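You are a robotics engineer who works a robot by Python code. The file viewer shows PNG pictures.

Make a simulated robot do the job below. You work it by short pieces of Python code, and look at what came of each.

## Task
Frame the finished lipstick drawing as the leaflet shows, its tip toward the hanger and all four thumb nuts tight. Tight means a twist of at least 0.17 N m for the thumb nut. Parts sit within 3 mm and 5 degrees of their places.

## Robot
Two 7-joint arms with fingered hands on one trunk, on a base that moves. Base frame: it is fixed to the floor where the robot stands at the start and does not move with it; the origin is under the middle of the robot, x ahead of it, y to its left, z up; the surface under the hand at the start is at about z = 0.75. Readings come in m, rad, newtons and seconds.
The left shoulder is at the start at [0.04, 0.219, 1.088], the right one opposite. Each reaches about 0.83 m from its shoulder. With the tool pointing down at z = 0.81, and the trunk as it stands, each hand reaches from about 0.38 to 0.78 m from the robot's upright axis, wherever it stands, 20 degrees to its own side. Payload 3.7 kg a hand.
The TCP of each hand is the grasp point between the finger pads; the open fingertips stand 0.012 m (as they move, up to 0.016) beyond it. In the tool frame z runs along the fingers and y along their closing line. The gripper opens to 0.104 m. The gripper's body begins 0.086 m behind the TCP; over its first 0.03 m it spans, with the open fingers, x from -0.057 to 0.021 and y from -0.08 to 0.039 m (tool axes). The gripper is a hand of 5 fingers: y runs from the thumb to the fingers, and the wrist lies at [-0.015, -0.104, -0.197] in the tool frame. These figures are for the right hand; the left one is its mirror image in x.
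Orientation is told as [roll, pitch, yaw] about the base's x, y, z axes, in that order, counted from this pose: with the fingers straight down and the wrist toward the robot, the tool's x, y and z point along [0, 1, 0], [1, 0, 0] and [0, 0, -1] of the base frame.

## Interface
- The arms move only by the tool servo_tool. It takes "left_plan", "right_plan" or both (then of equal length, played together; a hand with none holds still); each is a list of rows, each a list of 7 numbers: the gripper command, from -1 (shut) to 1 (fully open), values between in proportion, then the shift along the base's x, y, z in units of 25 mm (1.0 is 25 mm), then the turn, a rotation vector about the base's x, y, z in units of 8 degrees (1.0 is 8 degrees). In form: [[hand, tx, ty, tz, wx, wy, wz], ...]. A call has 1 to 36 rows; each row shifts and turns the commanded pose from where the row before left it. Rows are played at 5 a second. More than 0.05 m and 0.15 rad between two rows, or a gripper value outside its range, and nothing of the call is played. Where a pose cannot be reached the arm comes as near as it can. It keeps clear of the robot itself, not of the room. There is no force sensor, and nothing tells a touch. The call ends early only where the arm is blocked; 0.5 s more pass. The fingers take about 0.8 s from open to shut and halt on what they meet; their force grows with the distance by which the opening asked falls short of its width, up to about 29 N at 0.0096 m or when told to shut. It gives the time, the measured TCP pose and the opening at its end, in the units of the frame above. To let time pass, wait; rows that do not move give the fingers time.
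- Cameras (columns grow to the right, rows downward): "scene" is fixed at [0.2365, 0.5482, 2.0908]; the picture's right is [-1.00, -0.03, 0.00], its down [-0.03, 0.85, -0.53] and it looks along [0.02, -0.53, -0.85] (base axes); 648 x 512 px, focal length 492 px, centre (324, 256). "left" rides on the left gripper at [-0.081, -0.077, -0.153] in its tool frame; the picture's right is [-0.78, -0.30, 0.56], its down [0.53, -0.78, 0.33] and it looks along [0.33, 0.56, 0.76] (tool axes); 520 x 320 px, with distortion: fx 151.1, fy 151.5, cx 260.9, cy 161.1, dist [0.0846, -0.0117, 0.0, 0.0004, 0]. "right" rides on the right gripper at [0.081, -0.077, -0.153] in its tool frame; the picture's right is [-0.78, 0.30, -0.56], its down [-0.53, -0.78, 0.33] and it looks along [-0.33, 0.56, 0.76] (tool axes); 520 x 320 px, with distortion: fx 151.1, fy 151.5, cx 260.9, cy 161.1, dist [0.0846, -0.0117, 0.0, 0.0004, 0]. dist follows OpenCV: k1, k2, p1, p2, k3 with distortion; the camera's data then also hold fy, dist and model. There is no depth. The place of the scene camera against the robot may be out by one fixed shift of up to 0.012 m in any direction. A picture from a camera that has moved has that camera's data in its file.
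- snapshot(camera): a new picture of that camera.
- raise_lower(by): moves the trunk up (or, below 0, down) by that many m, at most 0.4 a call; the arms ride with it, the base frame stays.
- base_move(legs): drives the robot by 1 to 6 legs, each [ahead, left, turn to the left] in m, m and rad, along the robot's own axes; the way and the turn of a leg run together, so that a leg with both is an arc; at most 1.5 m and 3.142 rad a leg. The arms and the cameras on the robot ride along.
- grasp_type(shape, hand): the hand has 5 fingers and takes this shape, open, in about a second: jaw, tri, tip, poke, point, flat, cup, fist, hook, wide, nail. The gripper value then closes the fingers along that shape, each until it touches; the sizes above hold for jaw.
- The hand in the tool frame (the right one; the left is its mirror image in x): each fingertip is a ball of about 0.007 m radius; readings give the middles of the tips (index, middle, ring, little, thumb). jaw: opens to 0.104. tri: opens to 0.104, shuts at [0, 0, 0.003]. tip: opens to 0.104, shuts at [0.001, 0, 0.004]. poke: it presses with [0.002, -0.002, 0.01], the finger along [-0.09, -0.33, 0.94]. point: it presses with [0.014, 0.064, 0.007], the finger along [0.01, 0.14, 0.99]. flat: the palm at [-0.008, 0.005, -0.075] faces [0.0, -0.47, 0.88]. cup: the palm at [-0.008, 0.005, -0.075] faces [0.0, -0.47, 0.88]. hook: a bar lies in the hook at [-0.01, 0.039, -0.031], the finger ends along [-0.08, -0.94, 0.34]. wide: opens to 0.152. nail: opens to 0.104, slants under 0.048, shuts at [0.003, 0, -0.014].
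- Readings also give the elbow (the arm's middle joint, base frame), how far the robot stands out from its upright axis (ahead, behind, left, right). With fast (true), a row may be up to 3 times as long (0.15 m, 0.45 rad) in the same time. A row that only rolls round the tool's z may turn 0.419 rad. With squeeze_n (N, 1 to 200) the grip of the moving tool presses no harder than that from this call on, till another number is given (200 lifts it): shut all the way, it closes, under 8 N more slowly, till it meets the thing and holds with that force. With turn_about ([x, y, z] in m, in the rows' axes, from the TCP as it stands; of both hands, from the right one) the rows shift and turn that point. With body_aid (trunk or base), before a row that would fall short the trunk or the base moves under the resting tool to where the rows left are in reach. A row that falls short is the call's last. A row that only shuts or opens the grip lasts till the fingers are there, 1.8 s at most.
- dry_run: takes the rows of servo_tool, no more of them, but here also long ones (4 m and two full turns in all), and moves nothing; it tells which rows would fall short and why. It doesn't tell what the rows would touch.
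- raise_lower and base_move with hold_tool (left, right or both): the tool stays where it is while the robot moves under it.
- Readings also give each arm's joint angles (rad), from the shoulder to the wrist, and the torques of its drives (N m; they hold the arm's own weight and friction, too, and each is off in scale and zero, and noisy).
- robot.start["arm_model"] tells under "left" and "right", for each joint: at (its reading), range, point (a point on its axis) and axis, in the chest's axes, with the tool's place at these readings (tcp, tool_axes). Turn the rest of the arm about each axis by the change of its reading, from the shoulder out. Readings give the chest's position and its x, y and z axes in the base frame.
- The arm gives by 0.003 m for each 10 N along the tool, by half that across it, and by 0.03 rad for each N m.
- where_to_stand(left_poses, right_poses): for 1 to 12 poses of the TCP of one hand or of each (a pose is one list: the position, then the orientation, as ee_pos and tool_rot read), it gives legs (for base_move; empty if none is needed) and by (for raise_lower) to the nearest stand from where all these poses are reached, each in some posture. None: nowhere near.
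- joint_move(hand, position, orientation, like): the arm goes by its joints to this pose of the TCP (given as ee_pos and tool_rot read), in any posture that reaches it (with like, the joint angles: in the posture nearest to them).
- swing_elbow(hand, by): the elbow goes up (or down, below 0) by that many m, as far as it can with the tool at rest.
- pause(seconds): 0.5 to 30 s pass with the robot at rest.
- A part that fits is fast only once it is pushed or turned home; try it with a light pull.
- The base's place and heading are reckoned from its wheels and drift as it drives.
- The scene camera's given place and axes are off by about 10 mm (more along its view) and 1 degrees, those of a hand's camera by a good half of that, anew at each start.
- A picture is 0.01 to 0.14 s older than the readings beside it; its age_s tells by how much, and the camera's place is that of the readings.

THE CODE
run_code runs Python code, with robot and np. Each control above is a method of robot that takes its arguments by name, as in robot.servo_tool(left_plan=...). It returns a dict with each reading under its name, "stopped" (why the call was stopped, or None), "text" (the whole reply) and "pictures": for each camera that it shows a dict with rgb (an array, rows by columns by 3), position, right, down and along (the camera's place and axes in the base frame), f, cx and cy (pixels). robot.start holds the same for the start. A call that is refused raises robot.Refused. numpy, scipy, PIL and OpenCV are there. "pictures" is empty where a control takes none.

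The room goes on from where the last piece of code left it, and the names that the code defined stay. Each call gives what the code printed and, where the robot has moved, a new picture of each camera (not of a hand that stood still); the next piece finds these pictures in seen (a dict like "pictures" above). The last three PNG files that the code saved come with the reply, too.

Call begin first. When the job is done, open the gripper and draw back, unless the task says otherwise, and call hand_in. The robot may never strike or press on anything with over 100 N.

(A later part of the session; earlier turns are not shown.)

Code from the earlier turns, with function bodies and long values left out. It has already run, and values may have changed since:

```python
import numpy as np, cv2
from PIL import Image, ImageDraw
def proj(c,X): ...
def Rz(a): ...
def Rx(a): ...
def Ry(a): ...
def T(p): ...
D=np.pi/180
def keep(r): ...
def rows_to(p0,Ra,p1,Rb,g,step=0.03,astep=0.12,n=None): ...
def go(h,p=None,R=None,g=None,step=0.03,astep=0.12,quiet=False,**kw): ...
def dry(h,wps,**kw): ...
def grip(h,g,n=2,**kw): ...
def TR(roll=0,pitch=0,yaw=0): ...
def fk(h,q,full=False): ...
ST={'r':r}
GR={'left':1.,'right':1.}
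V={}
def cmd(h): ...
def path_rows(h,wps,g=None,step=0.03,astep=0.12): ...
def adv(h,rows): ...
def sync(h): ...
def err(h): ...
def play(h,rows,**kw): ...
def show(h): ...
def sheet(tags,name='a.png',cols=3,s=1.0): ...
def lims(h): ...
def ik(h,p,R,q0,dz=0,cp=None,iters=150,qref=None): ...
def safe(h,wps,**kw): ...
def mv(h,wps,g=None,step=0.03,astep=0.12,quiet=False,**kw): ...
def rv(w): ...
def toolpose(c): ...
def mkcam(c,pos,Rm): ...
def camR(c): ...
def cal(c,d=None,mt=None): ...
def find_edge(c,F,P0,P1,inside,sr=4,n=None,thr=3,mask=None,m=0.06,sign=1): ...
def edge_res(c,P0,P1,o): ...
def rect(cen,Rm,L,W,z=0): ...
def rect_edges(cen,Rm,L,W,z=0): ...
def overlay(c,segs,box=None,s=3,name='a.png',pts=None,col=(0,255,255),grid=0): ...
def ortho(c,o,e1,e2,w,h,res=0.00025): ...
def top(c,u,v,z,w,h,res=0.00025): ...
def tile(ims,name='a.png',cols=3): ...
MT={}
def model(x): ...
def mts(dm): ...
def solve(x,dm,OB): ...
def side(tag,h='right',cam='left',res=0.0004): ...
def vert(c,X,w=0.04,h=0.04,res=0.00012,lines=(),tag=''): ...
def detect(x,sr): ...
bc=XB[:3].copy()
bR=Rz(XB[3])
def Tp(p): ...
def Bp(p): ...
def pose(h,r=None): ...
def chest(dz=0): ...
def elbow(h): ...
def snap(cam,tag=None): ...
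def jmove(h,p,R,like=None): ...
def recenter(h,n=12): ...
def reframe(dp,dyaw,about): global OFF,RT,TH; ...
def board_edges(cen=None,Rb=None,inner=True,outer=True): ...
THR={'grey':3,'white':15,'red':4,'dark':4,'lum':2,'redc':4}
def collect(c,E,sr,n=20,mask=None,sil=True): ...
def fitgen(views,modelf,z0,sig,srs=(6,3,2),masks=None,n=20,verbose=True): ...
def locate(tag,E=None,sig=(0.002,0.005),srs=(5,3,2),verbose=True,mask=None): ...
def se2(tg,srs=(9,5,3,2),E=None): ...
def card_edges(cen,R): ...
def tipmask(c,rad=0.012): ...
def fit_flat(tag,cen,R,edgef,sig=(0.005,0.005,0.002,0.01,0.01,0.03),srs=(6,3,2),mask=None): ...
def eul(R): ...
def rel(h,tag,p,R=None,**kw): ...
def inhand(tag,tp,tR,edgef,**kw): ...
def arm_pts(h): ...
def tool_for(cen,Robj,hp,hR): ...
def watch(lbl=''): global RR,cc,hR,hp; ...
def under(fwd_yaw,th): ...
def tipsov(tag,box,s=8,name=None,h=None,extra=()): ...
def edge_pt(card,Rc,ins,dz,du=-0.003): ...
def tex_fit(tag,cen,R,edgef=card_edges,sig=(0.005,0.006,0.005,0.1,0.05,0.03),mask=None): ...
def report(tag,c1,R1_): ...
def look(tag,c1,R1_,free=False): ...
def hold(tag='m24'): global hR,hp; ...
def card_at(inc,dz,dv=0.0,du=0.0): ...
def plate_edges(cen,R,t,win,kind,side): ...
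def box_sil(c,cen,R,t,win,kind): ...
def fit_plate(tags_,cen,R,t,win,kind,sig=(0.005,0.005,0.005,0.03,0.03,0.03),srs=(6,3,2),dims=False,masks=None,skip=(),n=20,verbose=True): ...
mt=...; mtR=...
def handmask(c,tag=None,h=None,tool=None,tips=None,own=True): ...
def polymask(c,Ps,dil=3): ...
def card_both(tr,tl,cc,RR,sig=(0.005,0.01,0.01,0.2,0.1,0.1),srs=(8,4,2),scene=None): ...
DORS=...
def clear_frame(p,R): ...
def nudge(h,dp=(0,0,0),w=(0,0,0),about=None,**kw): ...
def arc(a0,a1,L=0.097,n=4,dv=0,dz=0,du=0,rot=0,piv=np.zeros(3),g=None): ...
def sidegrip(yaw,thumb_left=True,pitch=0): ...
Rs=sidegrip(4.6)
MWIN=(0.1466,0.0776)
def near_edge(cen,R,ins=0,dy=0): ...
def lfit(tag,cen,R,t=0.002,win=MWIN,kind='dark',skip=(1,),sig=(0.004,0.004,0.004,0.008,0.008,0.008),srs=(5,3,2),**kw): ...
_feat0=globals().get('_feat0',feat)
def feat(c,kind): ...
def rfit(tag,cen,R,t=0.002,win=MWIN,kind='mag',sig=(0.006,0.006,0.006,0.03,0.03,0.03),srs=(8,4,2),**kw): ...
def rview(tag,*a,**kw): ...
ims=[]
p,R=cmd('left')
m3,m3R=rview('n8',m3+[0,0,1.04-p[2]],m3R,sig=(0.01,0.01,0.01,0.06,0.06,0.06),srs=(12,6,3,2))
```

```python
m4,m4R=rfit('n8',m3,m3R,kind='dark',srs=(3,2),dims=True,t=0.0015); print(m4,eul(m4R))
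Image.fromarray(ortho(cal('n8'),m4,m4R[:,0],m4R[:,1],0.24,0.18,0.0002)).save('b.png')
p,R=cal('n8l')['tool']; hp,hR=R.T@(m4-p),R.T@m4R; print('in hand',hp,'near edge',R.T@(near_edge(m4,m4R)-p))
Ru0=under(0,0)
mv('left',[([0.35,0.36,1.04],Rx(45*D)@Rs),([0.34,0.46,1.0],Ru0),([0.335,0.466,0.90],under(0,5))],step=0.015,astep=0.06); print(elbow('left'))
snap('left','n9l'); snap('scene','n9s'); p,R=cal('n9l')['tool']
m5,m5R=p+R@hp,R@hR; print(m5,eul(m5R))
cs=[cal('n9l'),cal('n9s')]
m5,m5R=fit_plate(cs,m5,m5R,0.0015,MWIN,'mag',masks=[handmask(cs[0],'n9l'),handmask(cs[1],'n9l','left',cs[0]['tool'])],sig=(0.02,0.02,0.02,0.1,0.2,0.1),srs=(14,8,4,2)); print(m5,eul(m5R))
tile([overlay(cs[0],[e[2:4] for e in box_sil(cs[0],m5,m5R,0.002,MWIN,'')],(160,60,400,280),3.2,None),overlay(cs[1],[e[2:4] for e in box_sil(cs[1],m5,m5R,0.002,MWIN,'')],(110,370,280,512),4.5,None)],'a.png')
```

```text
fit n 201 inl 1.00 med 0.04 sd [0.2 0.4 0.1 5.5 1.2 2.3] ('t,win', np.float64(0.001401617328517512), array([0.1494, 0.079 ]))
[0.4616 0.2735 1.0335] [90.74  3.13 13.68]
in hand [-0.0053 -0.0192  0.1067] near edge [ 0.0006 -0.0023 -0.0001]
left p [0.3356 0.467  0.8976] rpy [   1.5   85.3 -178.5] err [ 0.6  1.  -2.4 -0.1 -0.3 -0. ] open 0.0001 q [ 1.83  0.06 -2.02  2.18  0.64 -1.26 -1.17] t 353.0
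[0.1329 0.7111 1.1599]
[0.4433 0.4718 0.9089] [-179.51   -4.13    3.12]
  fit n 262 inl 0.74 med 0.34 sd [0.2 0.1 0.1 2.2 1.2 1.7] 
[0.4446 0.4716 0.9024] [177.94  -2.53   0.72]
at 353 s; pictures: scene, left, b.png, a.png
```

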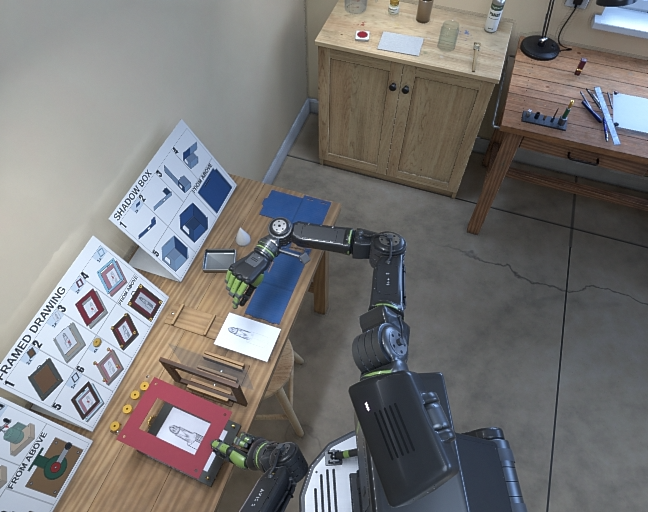

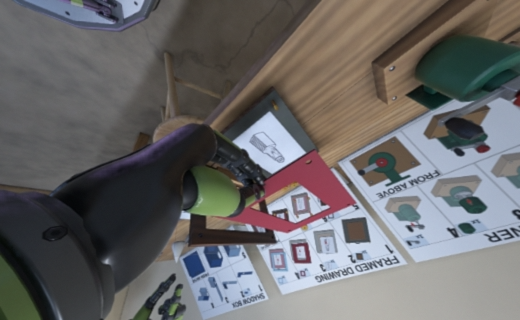

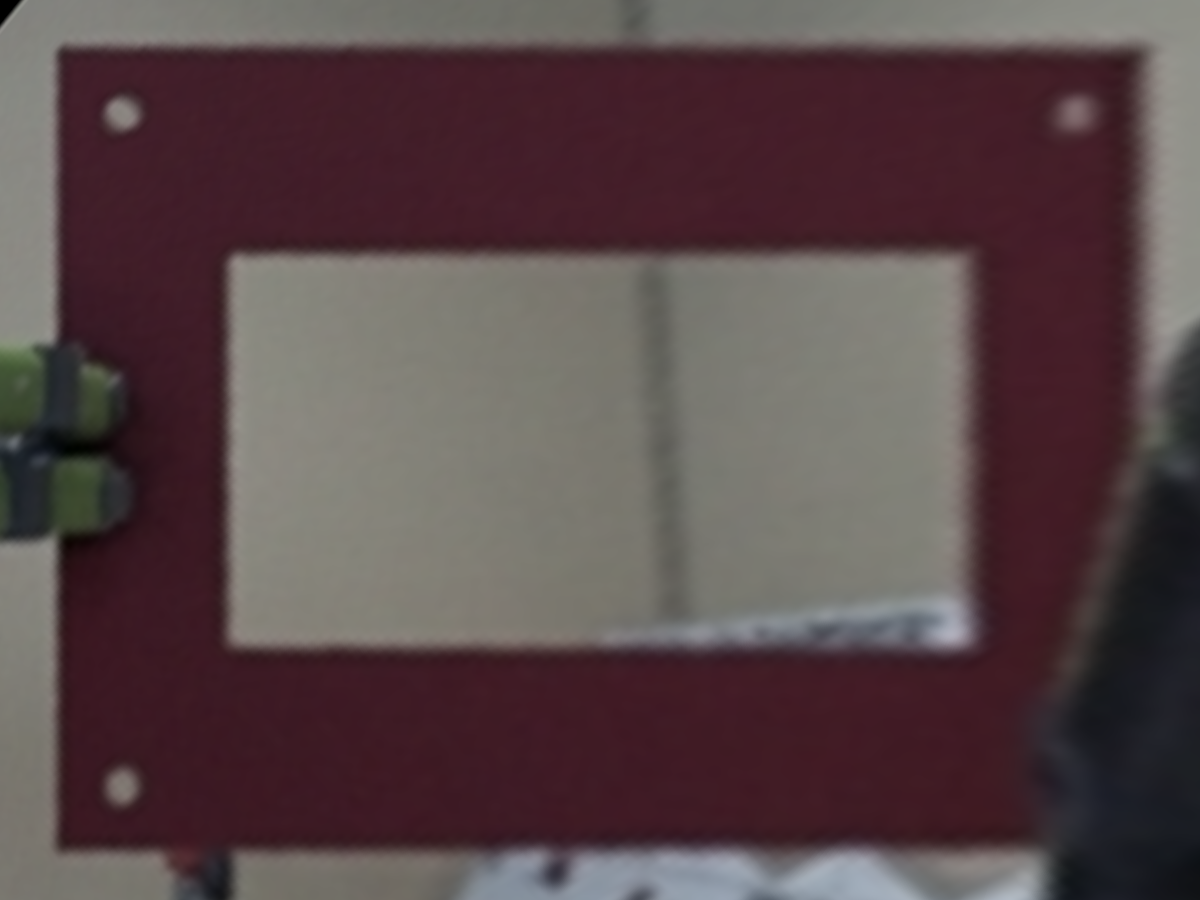

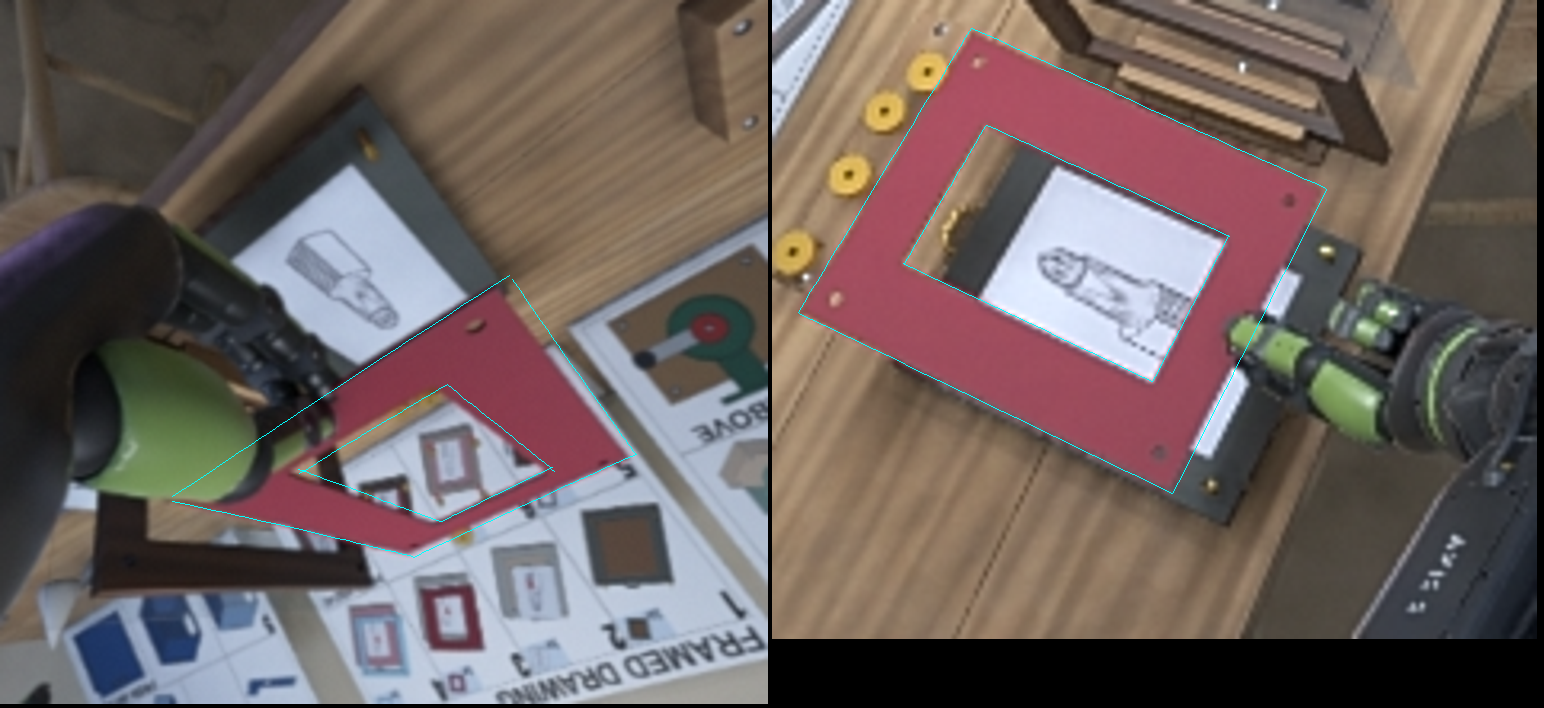

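```python
MWIN=(0.1494,0.079); MTH=0.0014
STUD=np.array([[sx*0.0957,sy*0.0675,0] for sx,sy in ((1,1),(1,-1),(-1,-1),(-1,1))])
def fakecam(h,p,R):
    mp,mR=MT[h]; c=mkcam(V['r0'],p+R@mp,R@mR); c['cam']=h; c['tool']=(p,R); return c
def pxscale(c,X):
    X=np.atleast_2d(X); a=proj(c,X); out=[]
    for x,uv in zip(X,a):
        J=np.array([proj(c,x+e*1e-3)[0]-uv for e in np.eye(3)[:2]]); out.append(np.linalg.svd(J)[1].min())
    return np.array(out)
best=[]; rng=np.random.default_rng(1); cp0=chest()[0]; sh=arm_pts('right')[0][1]
X=np.r_[bc+(STUD*[1.13,1.18,1]+[0,0,0.02])@bR.T]
for k in range(4000):
    p=np.array([rng.uniform(0.48,0.68),rng.uniform(0.36,0.60),rng.uniform(0.86,1.0)]); e=[rng.uniform(-25,30),rng.uniform(-10,45),rng.uniform(-20,70)]; R=TR(*e)
    H=p+np.r_[DORS,[[0,0,0.01],[0,-0.05,-0.08],[-0.04,0,-0.02]]]@R.T
    if np.linalg.norm(p+R@[-0.015,-0.104,-0.197]-sh)>0.58 or clear_frame(p,R).min()<25 or (H[:,0]-0.69-0.7*(H[:,2]-0.75)).max()>-0.04 or H[:,2].min()<0.87: continue
    c=fakecam('right',p,R); uv=proj(c,X); q=(X-c['position'])@camR(c)
    if (q[:,2]<0.03).any() or (uv<12).any() or (uv[:,0]>508).any() or (uv[:,1]>308).any() or (uv[:,0]>240).any(): continue
    best.append((pxscale(c,X).min(),p,e,uv))
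best.sort(key=lambda b:-b[0])
for b in best[:6]: print(round(b[0],2),b[1],np.round(b[2]),np.round(b[3]).tolist(),ik('right',b[1],TR(*b[2]),[1.7,0.7,-1.4,1.2,1.5,-1.4,0.3])[:2])
```

```text
0.5 [0.5645 0.3806 0.9004] [ 5. 27. 46.] [[215.0, 93.0], [237.0, 177.0], [90.0, 221.0], [44.0, 109.0]] (array([ 1.5813,  0.607 , -1.4545,  0.9806,  1.5614, -1.5014,  0.0904]), np.float64(2.7194799110210365e-16))
0.49 [0.5946 0.39   0.9127] [ 8. 24. 21.] [[170.0, 134.0], [229.0, 197.0], [117.0, 301.0], [24.0, 230.0]] (array([ 1.5788,  0.5989, -1.4017,  0.9115,  1.4833, -1.4597,  0.4792]), np.float64(1.2412670766236366e-16))
0.46 [0.5176 0.3849 0.9197] [-11.  20.  -8.] [[138.0, 111.0], [231.0, 161.0], [172.0, 277.0], [15.0, 274.0]] (array([ 1.8029,  0.6227, -1.7752,  1.3873,  1.433 , -1.6278,  1.2667]), np.float64(8.777083671441753e-17))
0.46 [0.5989 0.4021 0.9432] [12. 20. 33.] [[188.0, 142.0], [228.0, 205.0], [107.0, 289.0], [51.0, 205.0]] (array([ 1.5986,  0.5882, -1.3312,  0.8712,  1.5307, -1.4463,  0.2737]), np.float64(8.326672684688674e-17))
0.46 [0.5549 0.4967 0.9319] [-1. 15. 59.] [[227.0, 163.0], [228.0, 243.0], [49.0, 293.0], [65.0, 162.0]] (array([ 1.5855,  0.4221, -1.3566,  0.9869,  1.4464, -1.3746, -0.002 ]), np.float64(2.633125101432526e-16))
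0.44 [0.5476 0.3644 0.9481] [11. 16.  2.] [[160.0, 150.0], [231.0, 185.0], [168.0, 303.0], [60.0, 272.0]] (array([ 1.6672,  0.8981, -1.4777,  1.5242,  1.369 , -1.4224,  1.145 ]), np.float64(2.9893669801409083e-16))
at 353 s; pictures: none, as the robot has not moved
```

```python
PV=np.array([0.570,0.385,0.905]); RV=TR(5,27,46)
mv('left',[([0.32,0.50,0.91],under(50,5))],step=0.015,astep=0.06); print(elbow('left'))
mv('right',[([0.47,0.12,1.02],Rz(60*D)@TR(0,-20,0)),([0.56,0.28,1.02],TR(0,15,46)),(PV+[0,0,0.08],RV),(PV,RV)]); print(elbow('right'))
snap('right','pv0'); snap('left','pv0l'); p,R=cal('pv0l')['tool']
def cardE(): return card_edges(CARD[0],CARD[1])
CARD=(bc+bR@[-0.0012,0.0011,0.0003],bR)
c=cal('pv0'); mk=handmask(c,'pv0')|handmask(c,'pv0l','left',(p,R))|polymask(c,rect(p+R@hp,R@hR,0.23,0.175))
c=locate('pv0',E=board_edges(inner=False)+cardE(),sig=(0.003,0.006),mask=mk); DV=V['pv0']['d'].copy()
overlay(c,[e[2:4] for e in board_edges(inner=False)+cardE()]+[(bc+bR@s,bc+bR@s+[0,0,0.0254]) for s in STUD],(20,60,290,270),5,'a.png')
```

```text
left p [0.3224 0.5005 0.9087] rpy [  -0.5   85.1 -130.6] err [ 2.4  0.5 -1.3  0.1 -0.  -0.1] open 0.0001 q [ 1.53 -0.19 -1.73  1.76  0.88 -2.01 -0.88] t 357.2
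[0.1669 0.6375 1.0743]
right p [0.5687 0.3835 0.9069] rpy [ 4.8 27.1 45.7] err [-1.3 -1.5  1.9 -0.2 -0.1 -0.2] open 0.0132 q [ 1.71  0.6  -1.72  0.96  1.77 -1.4   0.06] t 362.2
[0.372  0.1596 1.1258]
  fit n 153 inl 0.99 med 0.13 sd [0.6 0.6 0.7 3.5 3.3 1.3]
   pv0 d mm [-1.1 -0.5  1.2] deg [ 0.11 -0.15 -0.08]
at 362 s; pictures: scene, right, left, a.png
```

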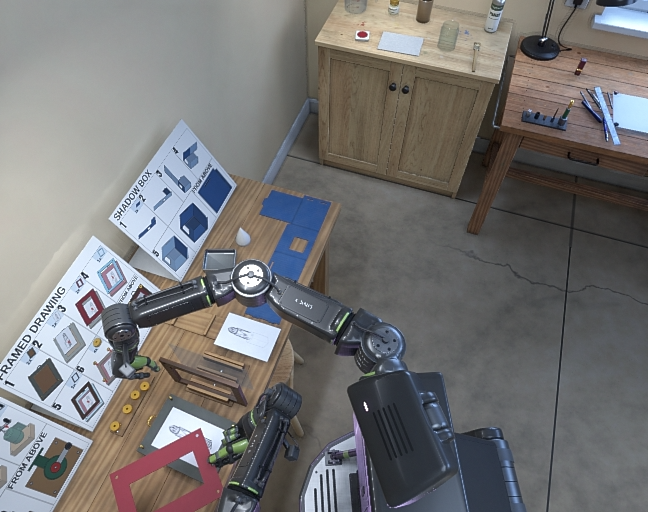

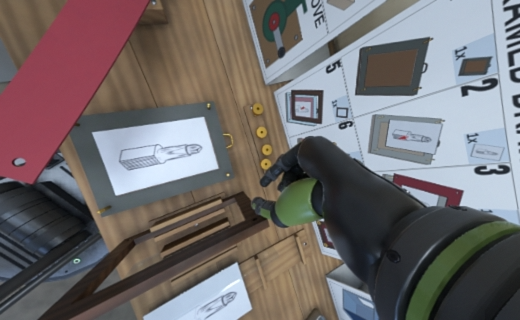

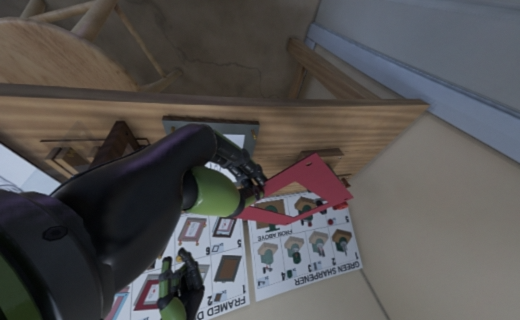

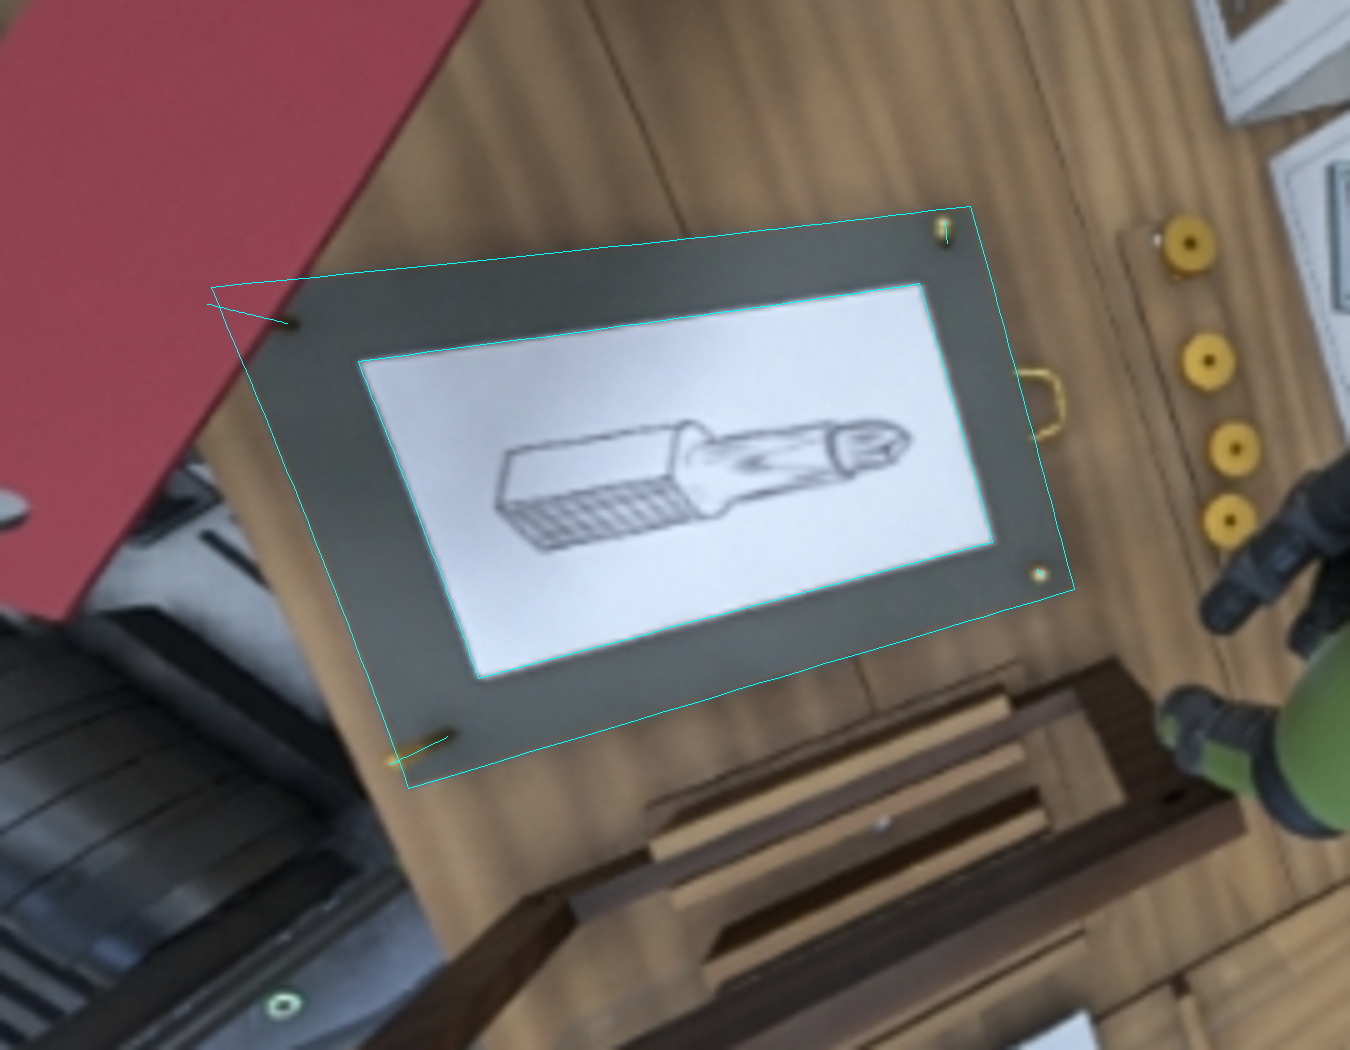

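```python
p,R=cal('n9l')['tool']; hp,hR=R.T@(m5-p),R.T@m5R@np.diag([1,-1,-1.])
def plate_at(tilt,zfar,du=0,dv=0,t=MTH):
    """far holes (mid-plane) over the far studs, underside zfar above the board; far end lower by tilt"""
    Rk=bR@Ry(tilt*D); fh=bc+bR@[0.0957+du,dv,zfar+t/2]; return fh-Rk@[0.0957,0,0],Rk
PL={'t':MTH,'win':MWIN,'kind':'mag'}
def pview(tag,cen=None,R=None,srs=(8,4,2),sig=(0.005,0.005,0.008,0.06,0.06,0.04),use_scene=True,draw=True):
    global hp,hR
    snap('right',tag); snap('left',tag+'l'); snap('scene',tag+'s'); V[tag]['d']=DV
    cr,cl,cs_=cal(tag),cal(tag+'l'),cal(tag+'s'); lt=cl['tool']
    if cen is None: cen,R=lt[0]+lt[1]@hp,lt[1]@hR
    cs=[cr]; mk=[handmask(cr,tag)|handmask(cr,tag+'l','left',lt)]
    if use_scene: cs.append(cs_); mk.append(handmask(cs_,tag+'l','left',lt)|handmask(cs_,tag,'right',cr['tool']))
    cen,R=fit_plate(cs,cen,R,PL['t'],PL['win'],PL['kind'],masks=mk,sig=sig,srs=srs,n=30)
    hp,hR=lt[1].T@(cen-lt[0]),lt[1].T@R
    Hh=(cen+(STUD-[0,0,PL['t']/2])@R.T-bc)@bR-STUD
    print('   rot',eul(bR.T@R),'holes-studs FL,FR,NR,NL (z: underside above board)',np.round(Hh*1000,1).tolist(),'edge in tool',np.round(1000*lt[1].T@(near_edge(cen,R)-lt[0]),1))
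    if draw:
        overlay(cr,[e[2:4] for e in box_sil(cr,cen,R,PL['t'],PL['win'],'')],(10,60,280,260),5,'a.png',pts=proj(cr,bc+(STUD+[0,0,0.0254])@bR.T))
    return cen,R
def put(tag,cen,R,**kw):
    p1,R1=tool_for(cen,R,hp,hR); kw.setdefault('step',0.005); kw.setdefault('astep',0.02); return rel('left',tag+'l',p1,R1,**kw)
mv('left',[([0.33,0.48,0.905],under(25,7)),([0.335,0.467,0.85],under(15,9)),([0.335,0.466,0.84],under(0,10))],step=0.012,astep=0.05)
cen,Rm=pview('p0')
```

```text
left p [0.3369 0.4674 0.8363] rpy [   0.4   79.9 -179.6] err [ 1.9  1.4 -3.7 -0.1  0.1  0. ] open 0.0001 q [ 1.41  0.15 -1.85  2.09  0.52 -1.4  -1.49] t 366.7
  fit n 459 inl 0.99 med 0.17 sd [0.1 0.  0.1 1.9 1.7 0.8] 
   rot [1.09 8.64 0.41] holes-studs FL,FR,NR,NL (z: underside above board) [[-0.5, 2.5, 42.2], [0.1, 2.5, 39.7], [2.2, 1.1, 68.4], [1.7, 1.1, 70.9]] edge in tool [-0.  -0.3  0.4]
at 367 s; pictures: scene, left, a.png
```

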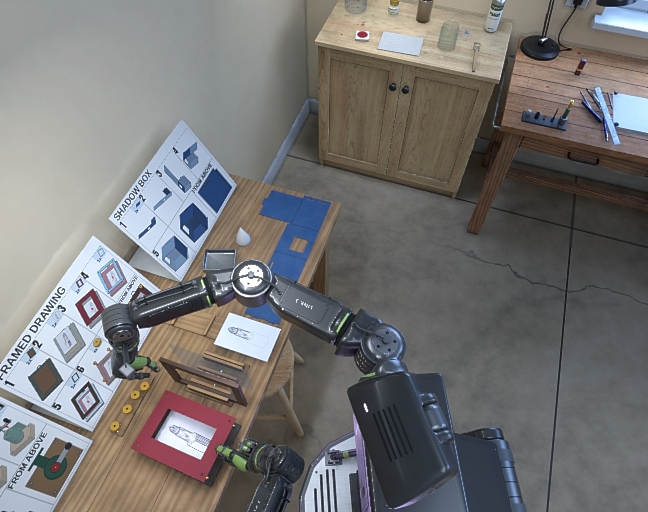

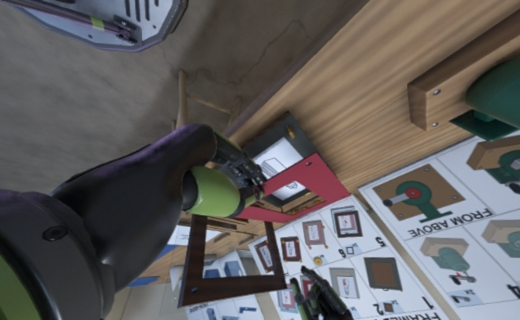

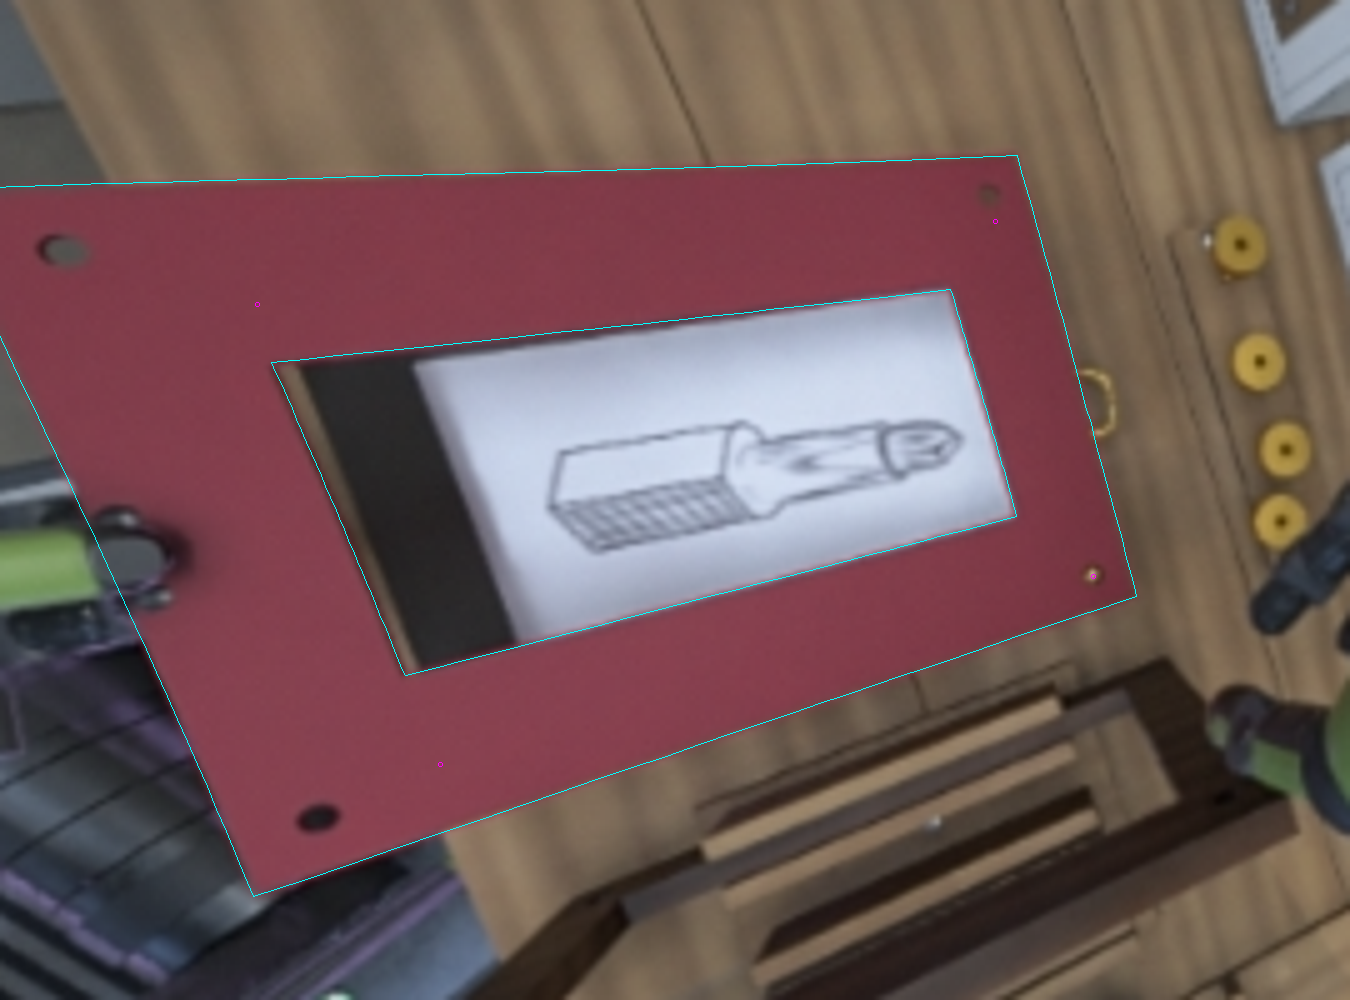

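```python
def holes_img(c,cen,R,t,rad=0.00375,s=14,w=9):
    ims=[]
    for sd in STUD:
        H=cen+R@(sd+[0,0,t/2]); uv=proj(c,H)[0]; b=(int(uv[0])-w,int(uv[1])-w,int(uv[0])+w+1,int(uv[1])+w+1)
        an=np.linspace(0,2*np.pi,13); P=H+rad*(np.cos(an)[:,None]*R[:,0]+np.sin(an)[:,None]*R[:,1])
        ims.append(overlay(c,list(zip(P[:-1],P[1:])),b,s,None,pts=proj(c,bc+bR@(sd+[0,0,0.0254]))))
    return ims
print(cal('p0')['position'])
ims=holes_img(cal('p0'),cen,Rm,MTH)
c2,R2=rfit('p0',cen,Rm,t=MTH,win=MWIN,srs=(3,2)); print(np.round(((c2+(STUD-[0,0,MTH/2])@R2.T-bc)@bR-STUD)*1000,1).tolist())
ims+=holes_img(cal('p0'),c2,R2,MTH); tile(ims,'a.png',4)
```

```text
[0.52   0.441  1.0907]
  fit n 227 inl 1.00 med 0.08 sd [0.1 0.1 0.1 2.2 2.4 1. ] 
[[-0.8, 2.3, 43.2], [-0.2, 2.3, 40.4], [1.7, 1.0, 67.4], [1.2, 0.9, 70.3]]
at 367 s; pictures: a.png
```

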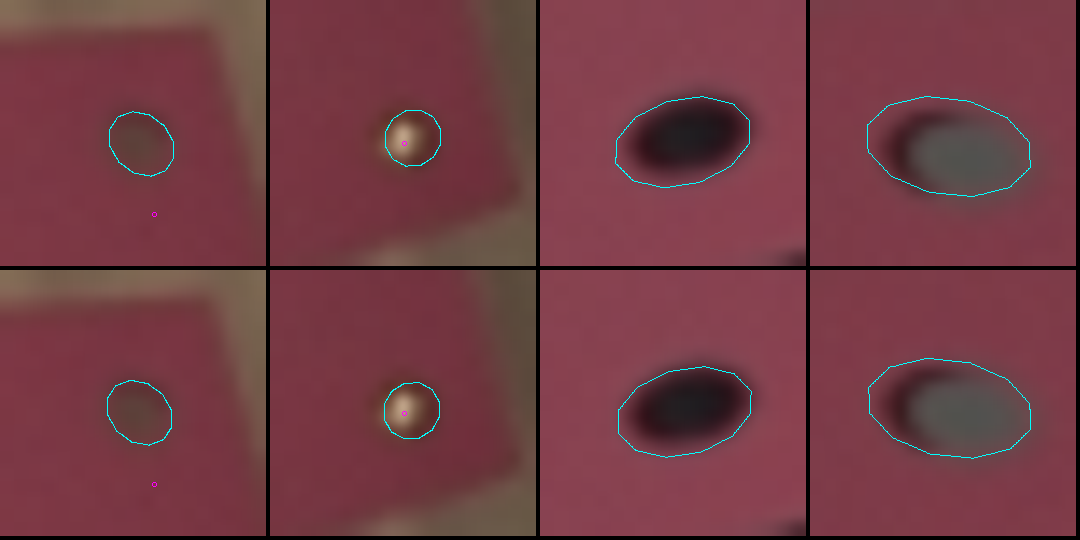

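```python
put('p0',*plate_at(7,0.030)); cen,Rm=pview('p1',srs=(5,3,2))
put('p1',*plate_at(7,0.028)); cen,Rm=pview('p2',srs=(5,3,2))
tile(holes_img(cal('p2'),cen,Rm,MTH),'b.png',4)
```

```text
left p [0.3365 0.4659 0.8182] rpy [   7.2   81.5 -172.8] err [ 2.1  1.  -5.1 -0.   0.1  0.3] open 0.0001 q [ 1.36  0.16 -1.89  2.07  0.42 -1.38 -1.46] t 367.9
  fit n 461 inl 1.00 med 0.14 sd [0.1 0.  0.1 2.  1.7 0.9] 
   rot [0.33 7.33 0.14] holes-studs FL,FR,NR,NL (z: underside above board) [[0.1, -0.1, 29.3], [0.3, -0.1, 28.5], [1.8, -0.6, 52.9], [1.6, -0.6, 53.7]] edge in tool [ 0.4 -1.1  0.6]
left p [0.3348 0.4661 0.8174] rpy [  10.4   81.5 -170.3] err [ 0.9  0.6 -3.8 -0.2  0.4 -0.2] open 0.0001 q [ 1.36  0.17 -1.89  2.08  0.41 -1.36 -1.46] t 369.0
  fit n 462 inl 1.00 med 0.14 sd [0.1 0.  0.1 2.1 1.7 0.9] 
   rot [-0.16  7.51 -0.42] holes-studs FL,FR,NR,NL (z: underside above board) [[0.1, -0.4, 25.5], [-0.9, -0.4, 25.9], [0.8, 1.0, 50.9], [1.7, 1.0, 50.5]] edge in tool [-0.9 -0.   1.3]
at 369 s; pictures: scene, left, a.png, b.png
```

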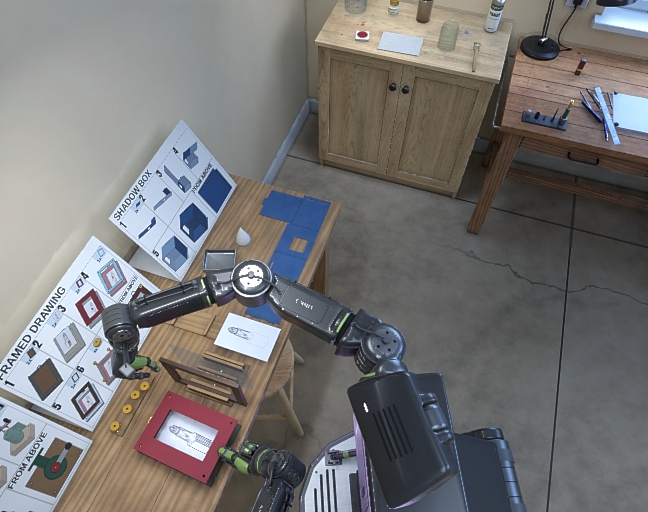

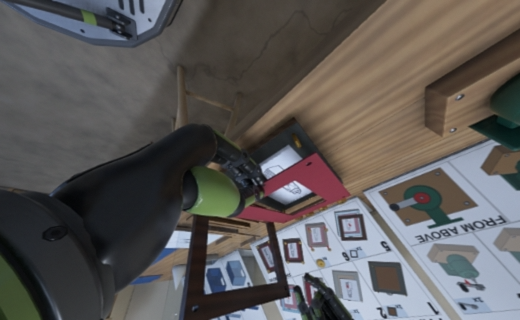

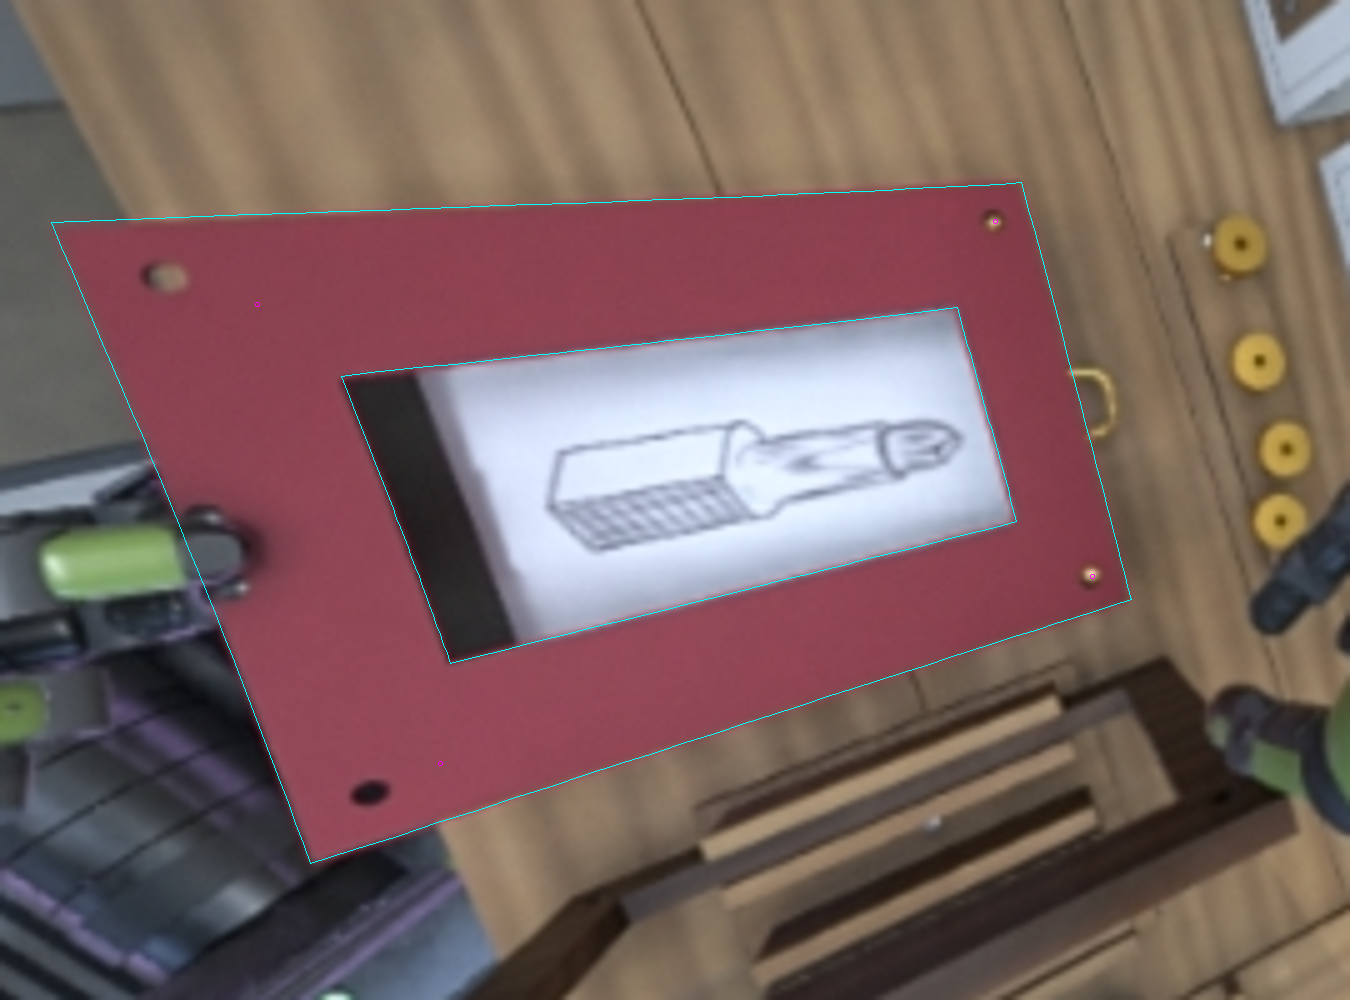

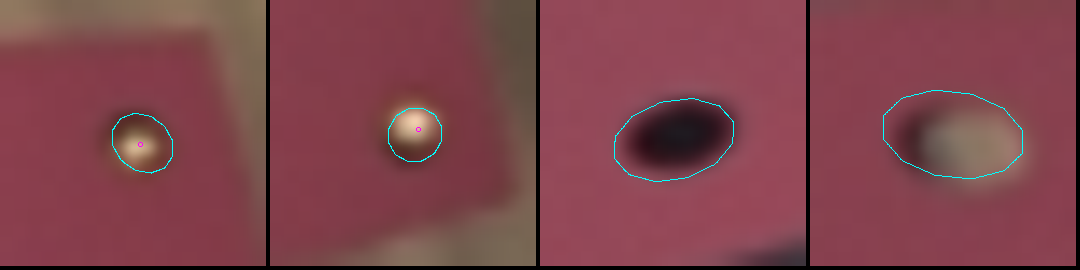

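```python
def about(tag,X): return np.array(X)-cal(tag+'l')['tool'][0]
nudge('left',(0.0003,0.0003,-0.012),(0,0,0.35),about('p2',cen+Rm@[0.0957,0,0]),step=0.002)
cen,Rm=pview('p3',srs=(5,3,2)); tile(holes_img(cal('p3'),cen,Rm,MTH),'b.png',4)
```

```text
fit n 462 inl 1.00 med 0.13 sd [0.1 0.1 0.1 2.2 1.7 0.9] 
   rot [0.11 7.07 0.05] holes-studs FL,FR,NR,NL (z: underside above board) [[0.5, -0.2, 17.4], [0.6, -0.2, 17.1], [2.0, -0.4, 40.7], [1.9, -0.4, 40.9]] edge in tool [-1.5 -0.9  1.1]
at 371 s; pictures: scene, left, a.png, b.png
```

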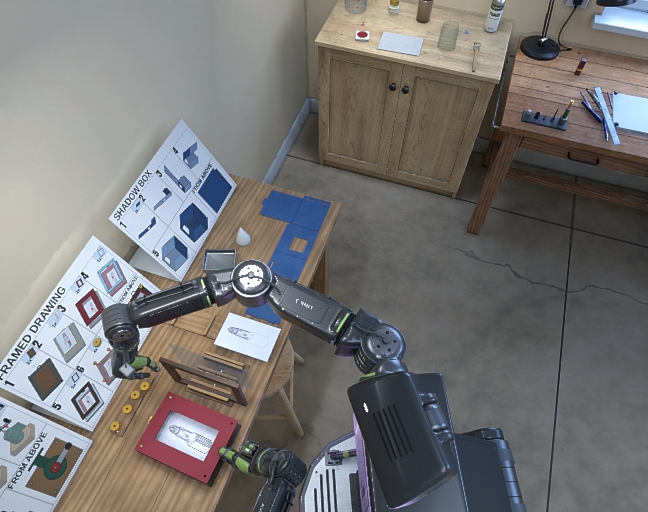

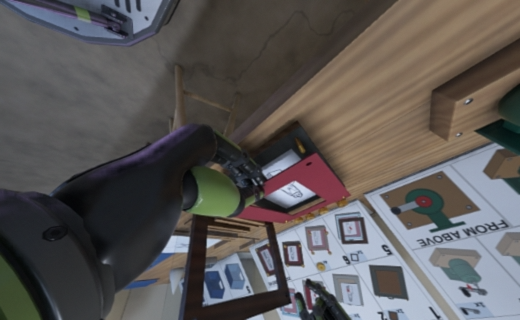

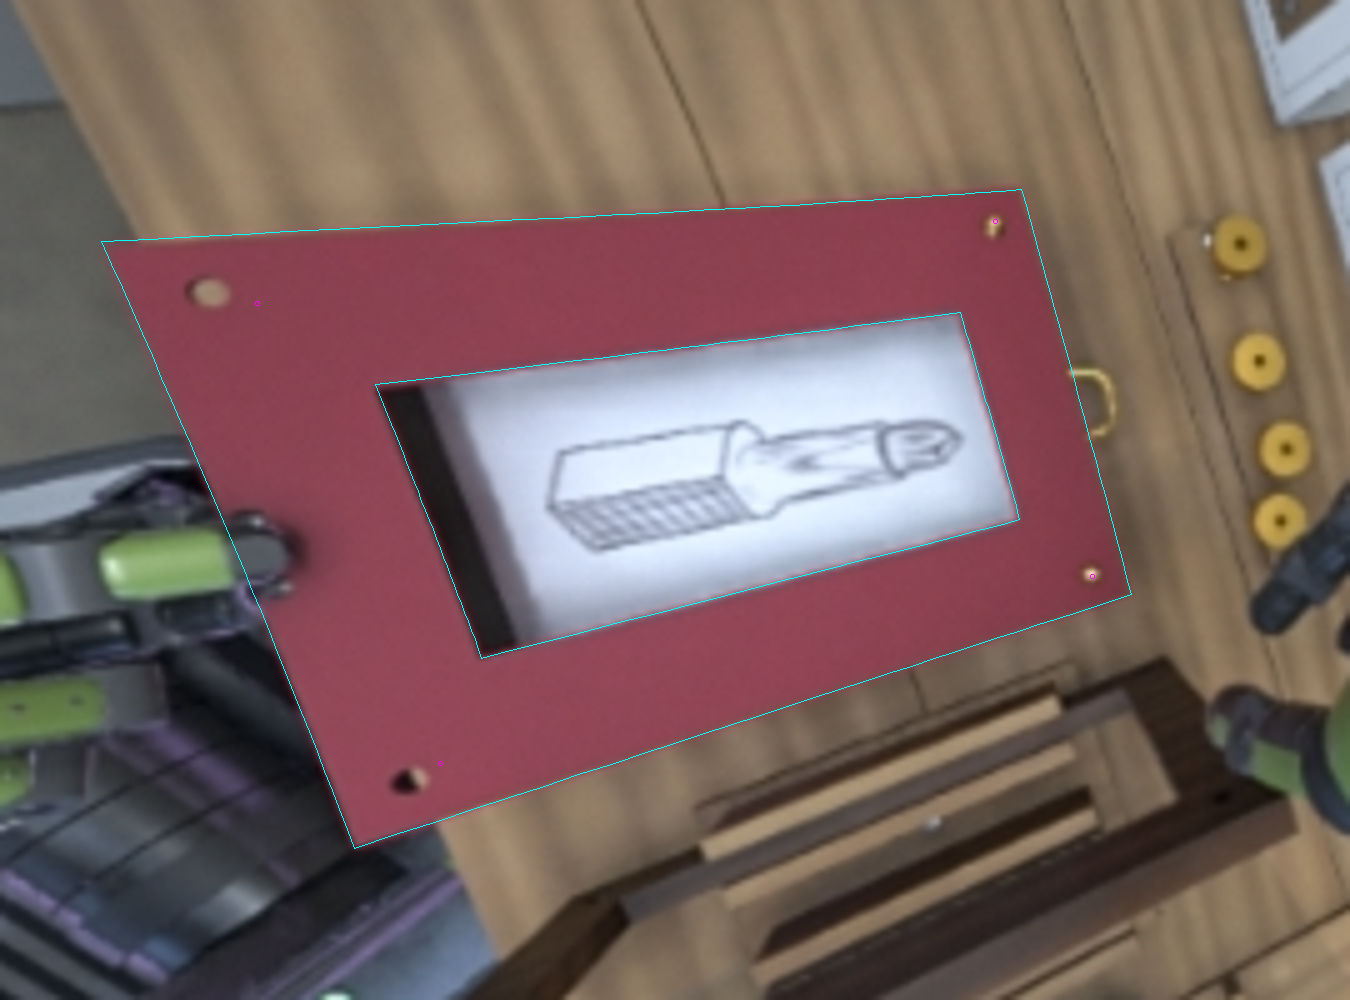

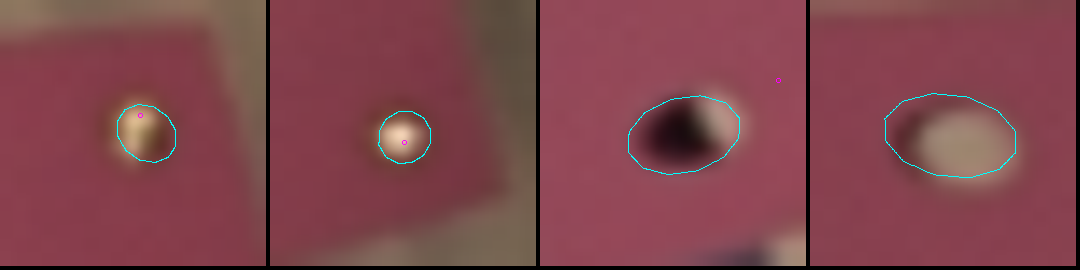

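```python
import inspect
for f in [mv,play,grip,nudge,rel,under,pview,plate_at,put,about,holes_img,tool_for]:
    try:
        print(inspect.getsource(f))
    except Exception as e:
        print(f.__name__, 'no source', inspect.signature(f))
print(GR, cmd('left'), pose('left') if True else None)
```

```text
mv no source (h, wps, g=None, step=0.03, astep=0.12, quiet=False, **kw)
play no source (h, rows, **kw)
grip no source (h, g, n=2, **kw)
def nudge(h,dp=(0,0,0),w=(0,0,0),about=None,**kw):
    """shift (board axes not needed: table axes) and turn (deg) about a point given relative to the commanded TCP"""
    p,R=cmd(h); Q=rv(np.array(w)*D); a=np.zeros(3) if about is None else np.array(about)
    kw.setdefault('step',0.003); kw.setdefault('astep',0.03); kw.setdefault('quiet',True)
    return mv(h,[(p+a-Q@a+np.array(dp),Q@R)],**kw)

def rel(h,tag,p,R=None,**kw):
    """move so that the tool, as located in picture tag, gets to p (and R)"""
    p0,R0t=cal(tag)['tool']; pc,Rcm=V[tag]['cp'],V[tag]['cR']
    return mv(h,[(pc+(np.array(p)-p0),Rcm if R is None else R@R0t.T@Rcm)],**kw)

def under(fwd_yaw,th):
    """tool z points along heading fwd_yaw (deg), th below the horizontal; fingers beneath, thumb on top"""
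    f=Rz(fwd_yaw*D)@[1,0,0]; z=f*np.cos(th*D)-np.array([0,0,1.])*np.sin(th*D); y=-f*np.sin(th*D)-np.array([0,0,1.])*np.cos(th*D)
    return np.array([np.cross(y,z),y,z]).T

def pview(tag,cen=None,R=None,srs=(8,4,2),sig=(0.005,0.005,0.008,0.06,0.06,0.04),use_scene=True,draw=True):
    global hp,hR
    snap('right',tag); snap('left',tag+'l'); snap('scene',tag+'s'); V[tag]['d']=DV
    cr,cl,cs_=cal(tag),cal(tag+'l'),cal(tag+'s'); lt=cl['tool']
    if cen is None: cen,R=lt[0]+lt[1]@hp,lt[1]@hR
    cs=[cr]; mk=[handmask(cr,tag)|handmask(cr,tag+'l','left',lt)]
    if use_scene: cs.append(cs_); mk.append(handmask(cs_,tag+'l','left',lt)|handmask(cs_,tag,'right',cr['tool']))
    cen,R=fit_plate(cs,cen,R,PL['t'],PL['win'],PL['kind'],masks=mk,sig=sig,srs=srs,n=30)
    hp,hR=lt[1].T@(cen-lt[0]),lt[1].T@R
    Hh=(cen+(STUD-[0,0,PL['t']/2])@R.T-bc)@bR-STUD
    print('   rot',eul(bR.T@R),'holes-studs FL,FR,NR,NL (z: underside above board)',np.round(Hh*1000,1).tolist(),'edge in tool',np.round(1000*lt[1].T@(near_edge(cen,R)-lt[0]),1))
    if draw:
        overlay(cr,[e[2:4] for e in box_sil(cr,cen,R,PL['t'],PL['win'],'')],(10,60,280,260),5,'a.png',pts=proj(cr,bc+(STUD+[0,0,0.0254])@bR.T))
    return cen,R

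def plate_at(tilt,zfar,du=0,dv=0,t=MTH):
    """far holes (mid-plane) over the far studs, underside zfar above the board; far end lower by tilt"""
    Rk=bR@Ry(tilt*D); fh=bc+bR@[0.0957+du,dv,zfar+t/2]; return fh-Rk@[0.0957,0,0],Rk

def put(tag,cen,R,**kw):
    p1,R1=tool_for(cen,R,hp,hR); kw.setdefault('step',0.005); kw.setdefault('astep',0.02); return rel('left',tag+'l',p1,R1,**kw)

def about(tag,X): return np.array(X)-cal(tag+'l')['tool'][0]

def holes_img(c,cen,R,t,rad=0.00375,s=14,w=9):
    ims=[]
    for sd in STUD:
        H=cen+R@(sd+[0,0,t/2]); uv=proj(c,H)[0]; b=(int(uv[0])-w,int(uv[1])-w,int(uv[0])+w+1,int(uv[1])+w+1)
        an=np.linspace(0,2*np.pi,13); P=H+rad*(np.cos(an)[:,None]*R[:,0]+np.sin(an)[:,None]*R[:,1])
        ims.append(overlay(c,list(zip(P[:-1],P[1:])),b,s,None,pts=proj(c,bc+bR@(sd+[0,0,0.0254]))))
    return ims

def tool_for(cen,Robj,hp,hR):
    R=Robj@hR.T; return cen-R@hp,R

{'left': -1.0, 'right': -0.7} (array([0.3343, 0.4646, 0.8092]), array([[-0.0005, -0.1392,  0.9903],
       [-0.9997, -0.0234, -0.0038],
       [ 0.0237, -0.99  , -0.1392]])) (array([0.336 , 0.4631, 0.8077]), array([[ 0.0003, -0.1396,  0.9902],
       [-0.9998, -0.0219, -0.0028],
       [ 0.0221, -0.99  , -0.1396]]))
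at 371 s; pictures: none, as the robot has not moved
```

```python
cen,Rm=pview('p4')
from PIL import Image
Image.fromarray(V['p4l']['rgb']).resize((1040,640)).save('b.png') if 'rgb' in V['p4l'] else print(V['p4l'].keys())
Image.fromarray(V['p4s']['rgb']).resize((1296,1024)).save('c.png')
```

```text
fit n 462 inl 1.00 med 0.13 sd [0.1 0.1 0.1 2.2 1.7 0.9] 
   rot [0.1  7.09 0.06] holes-studs FL,FR,NR,NL (z: underside above board) [[0.4, -0.2, 17.3], [0.6, -0.2, 17.1], [2.0, -0.4, 40.7], [1.9, -0.4, 41.0]] edge in tool [-1.4 -1.   1.1]
at 371 s; pictures: a.png, b.png, c.png
```

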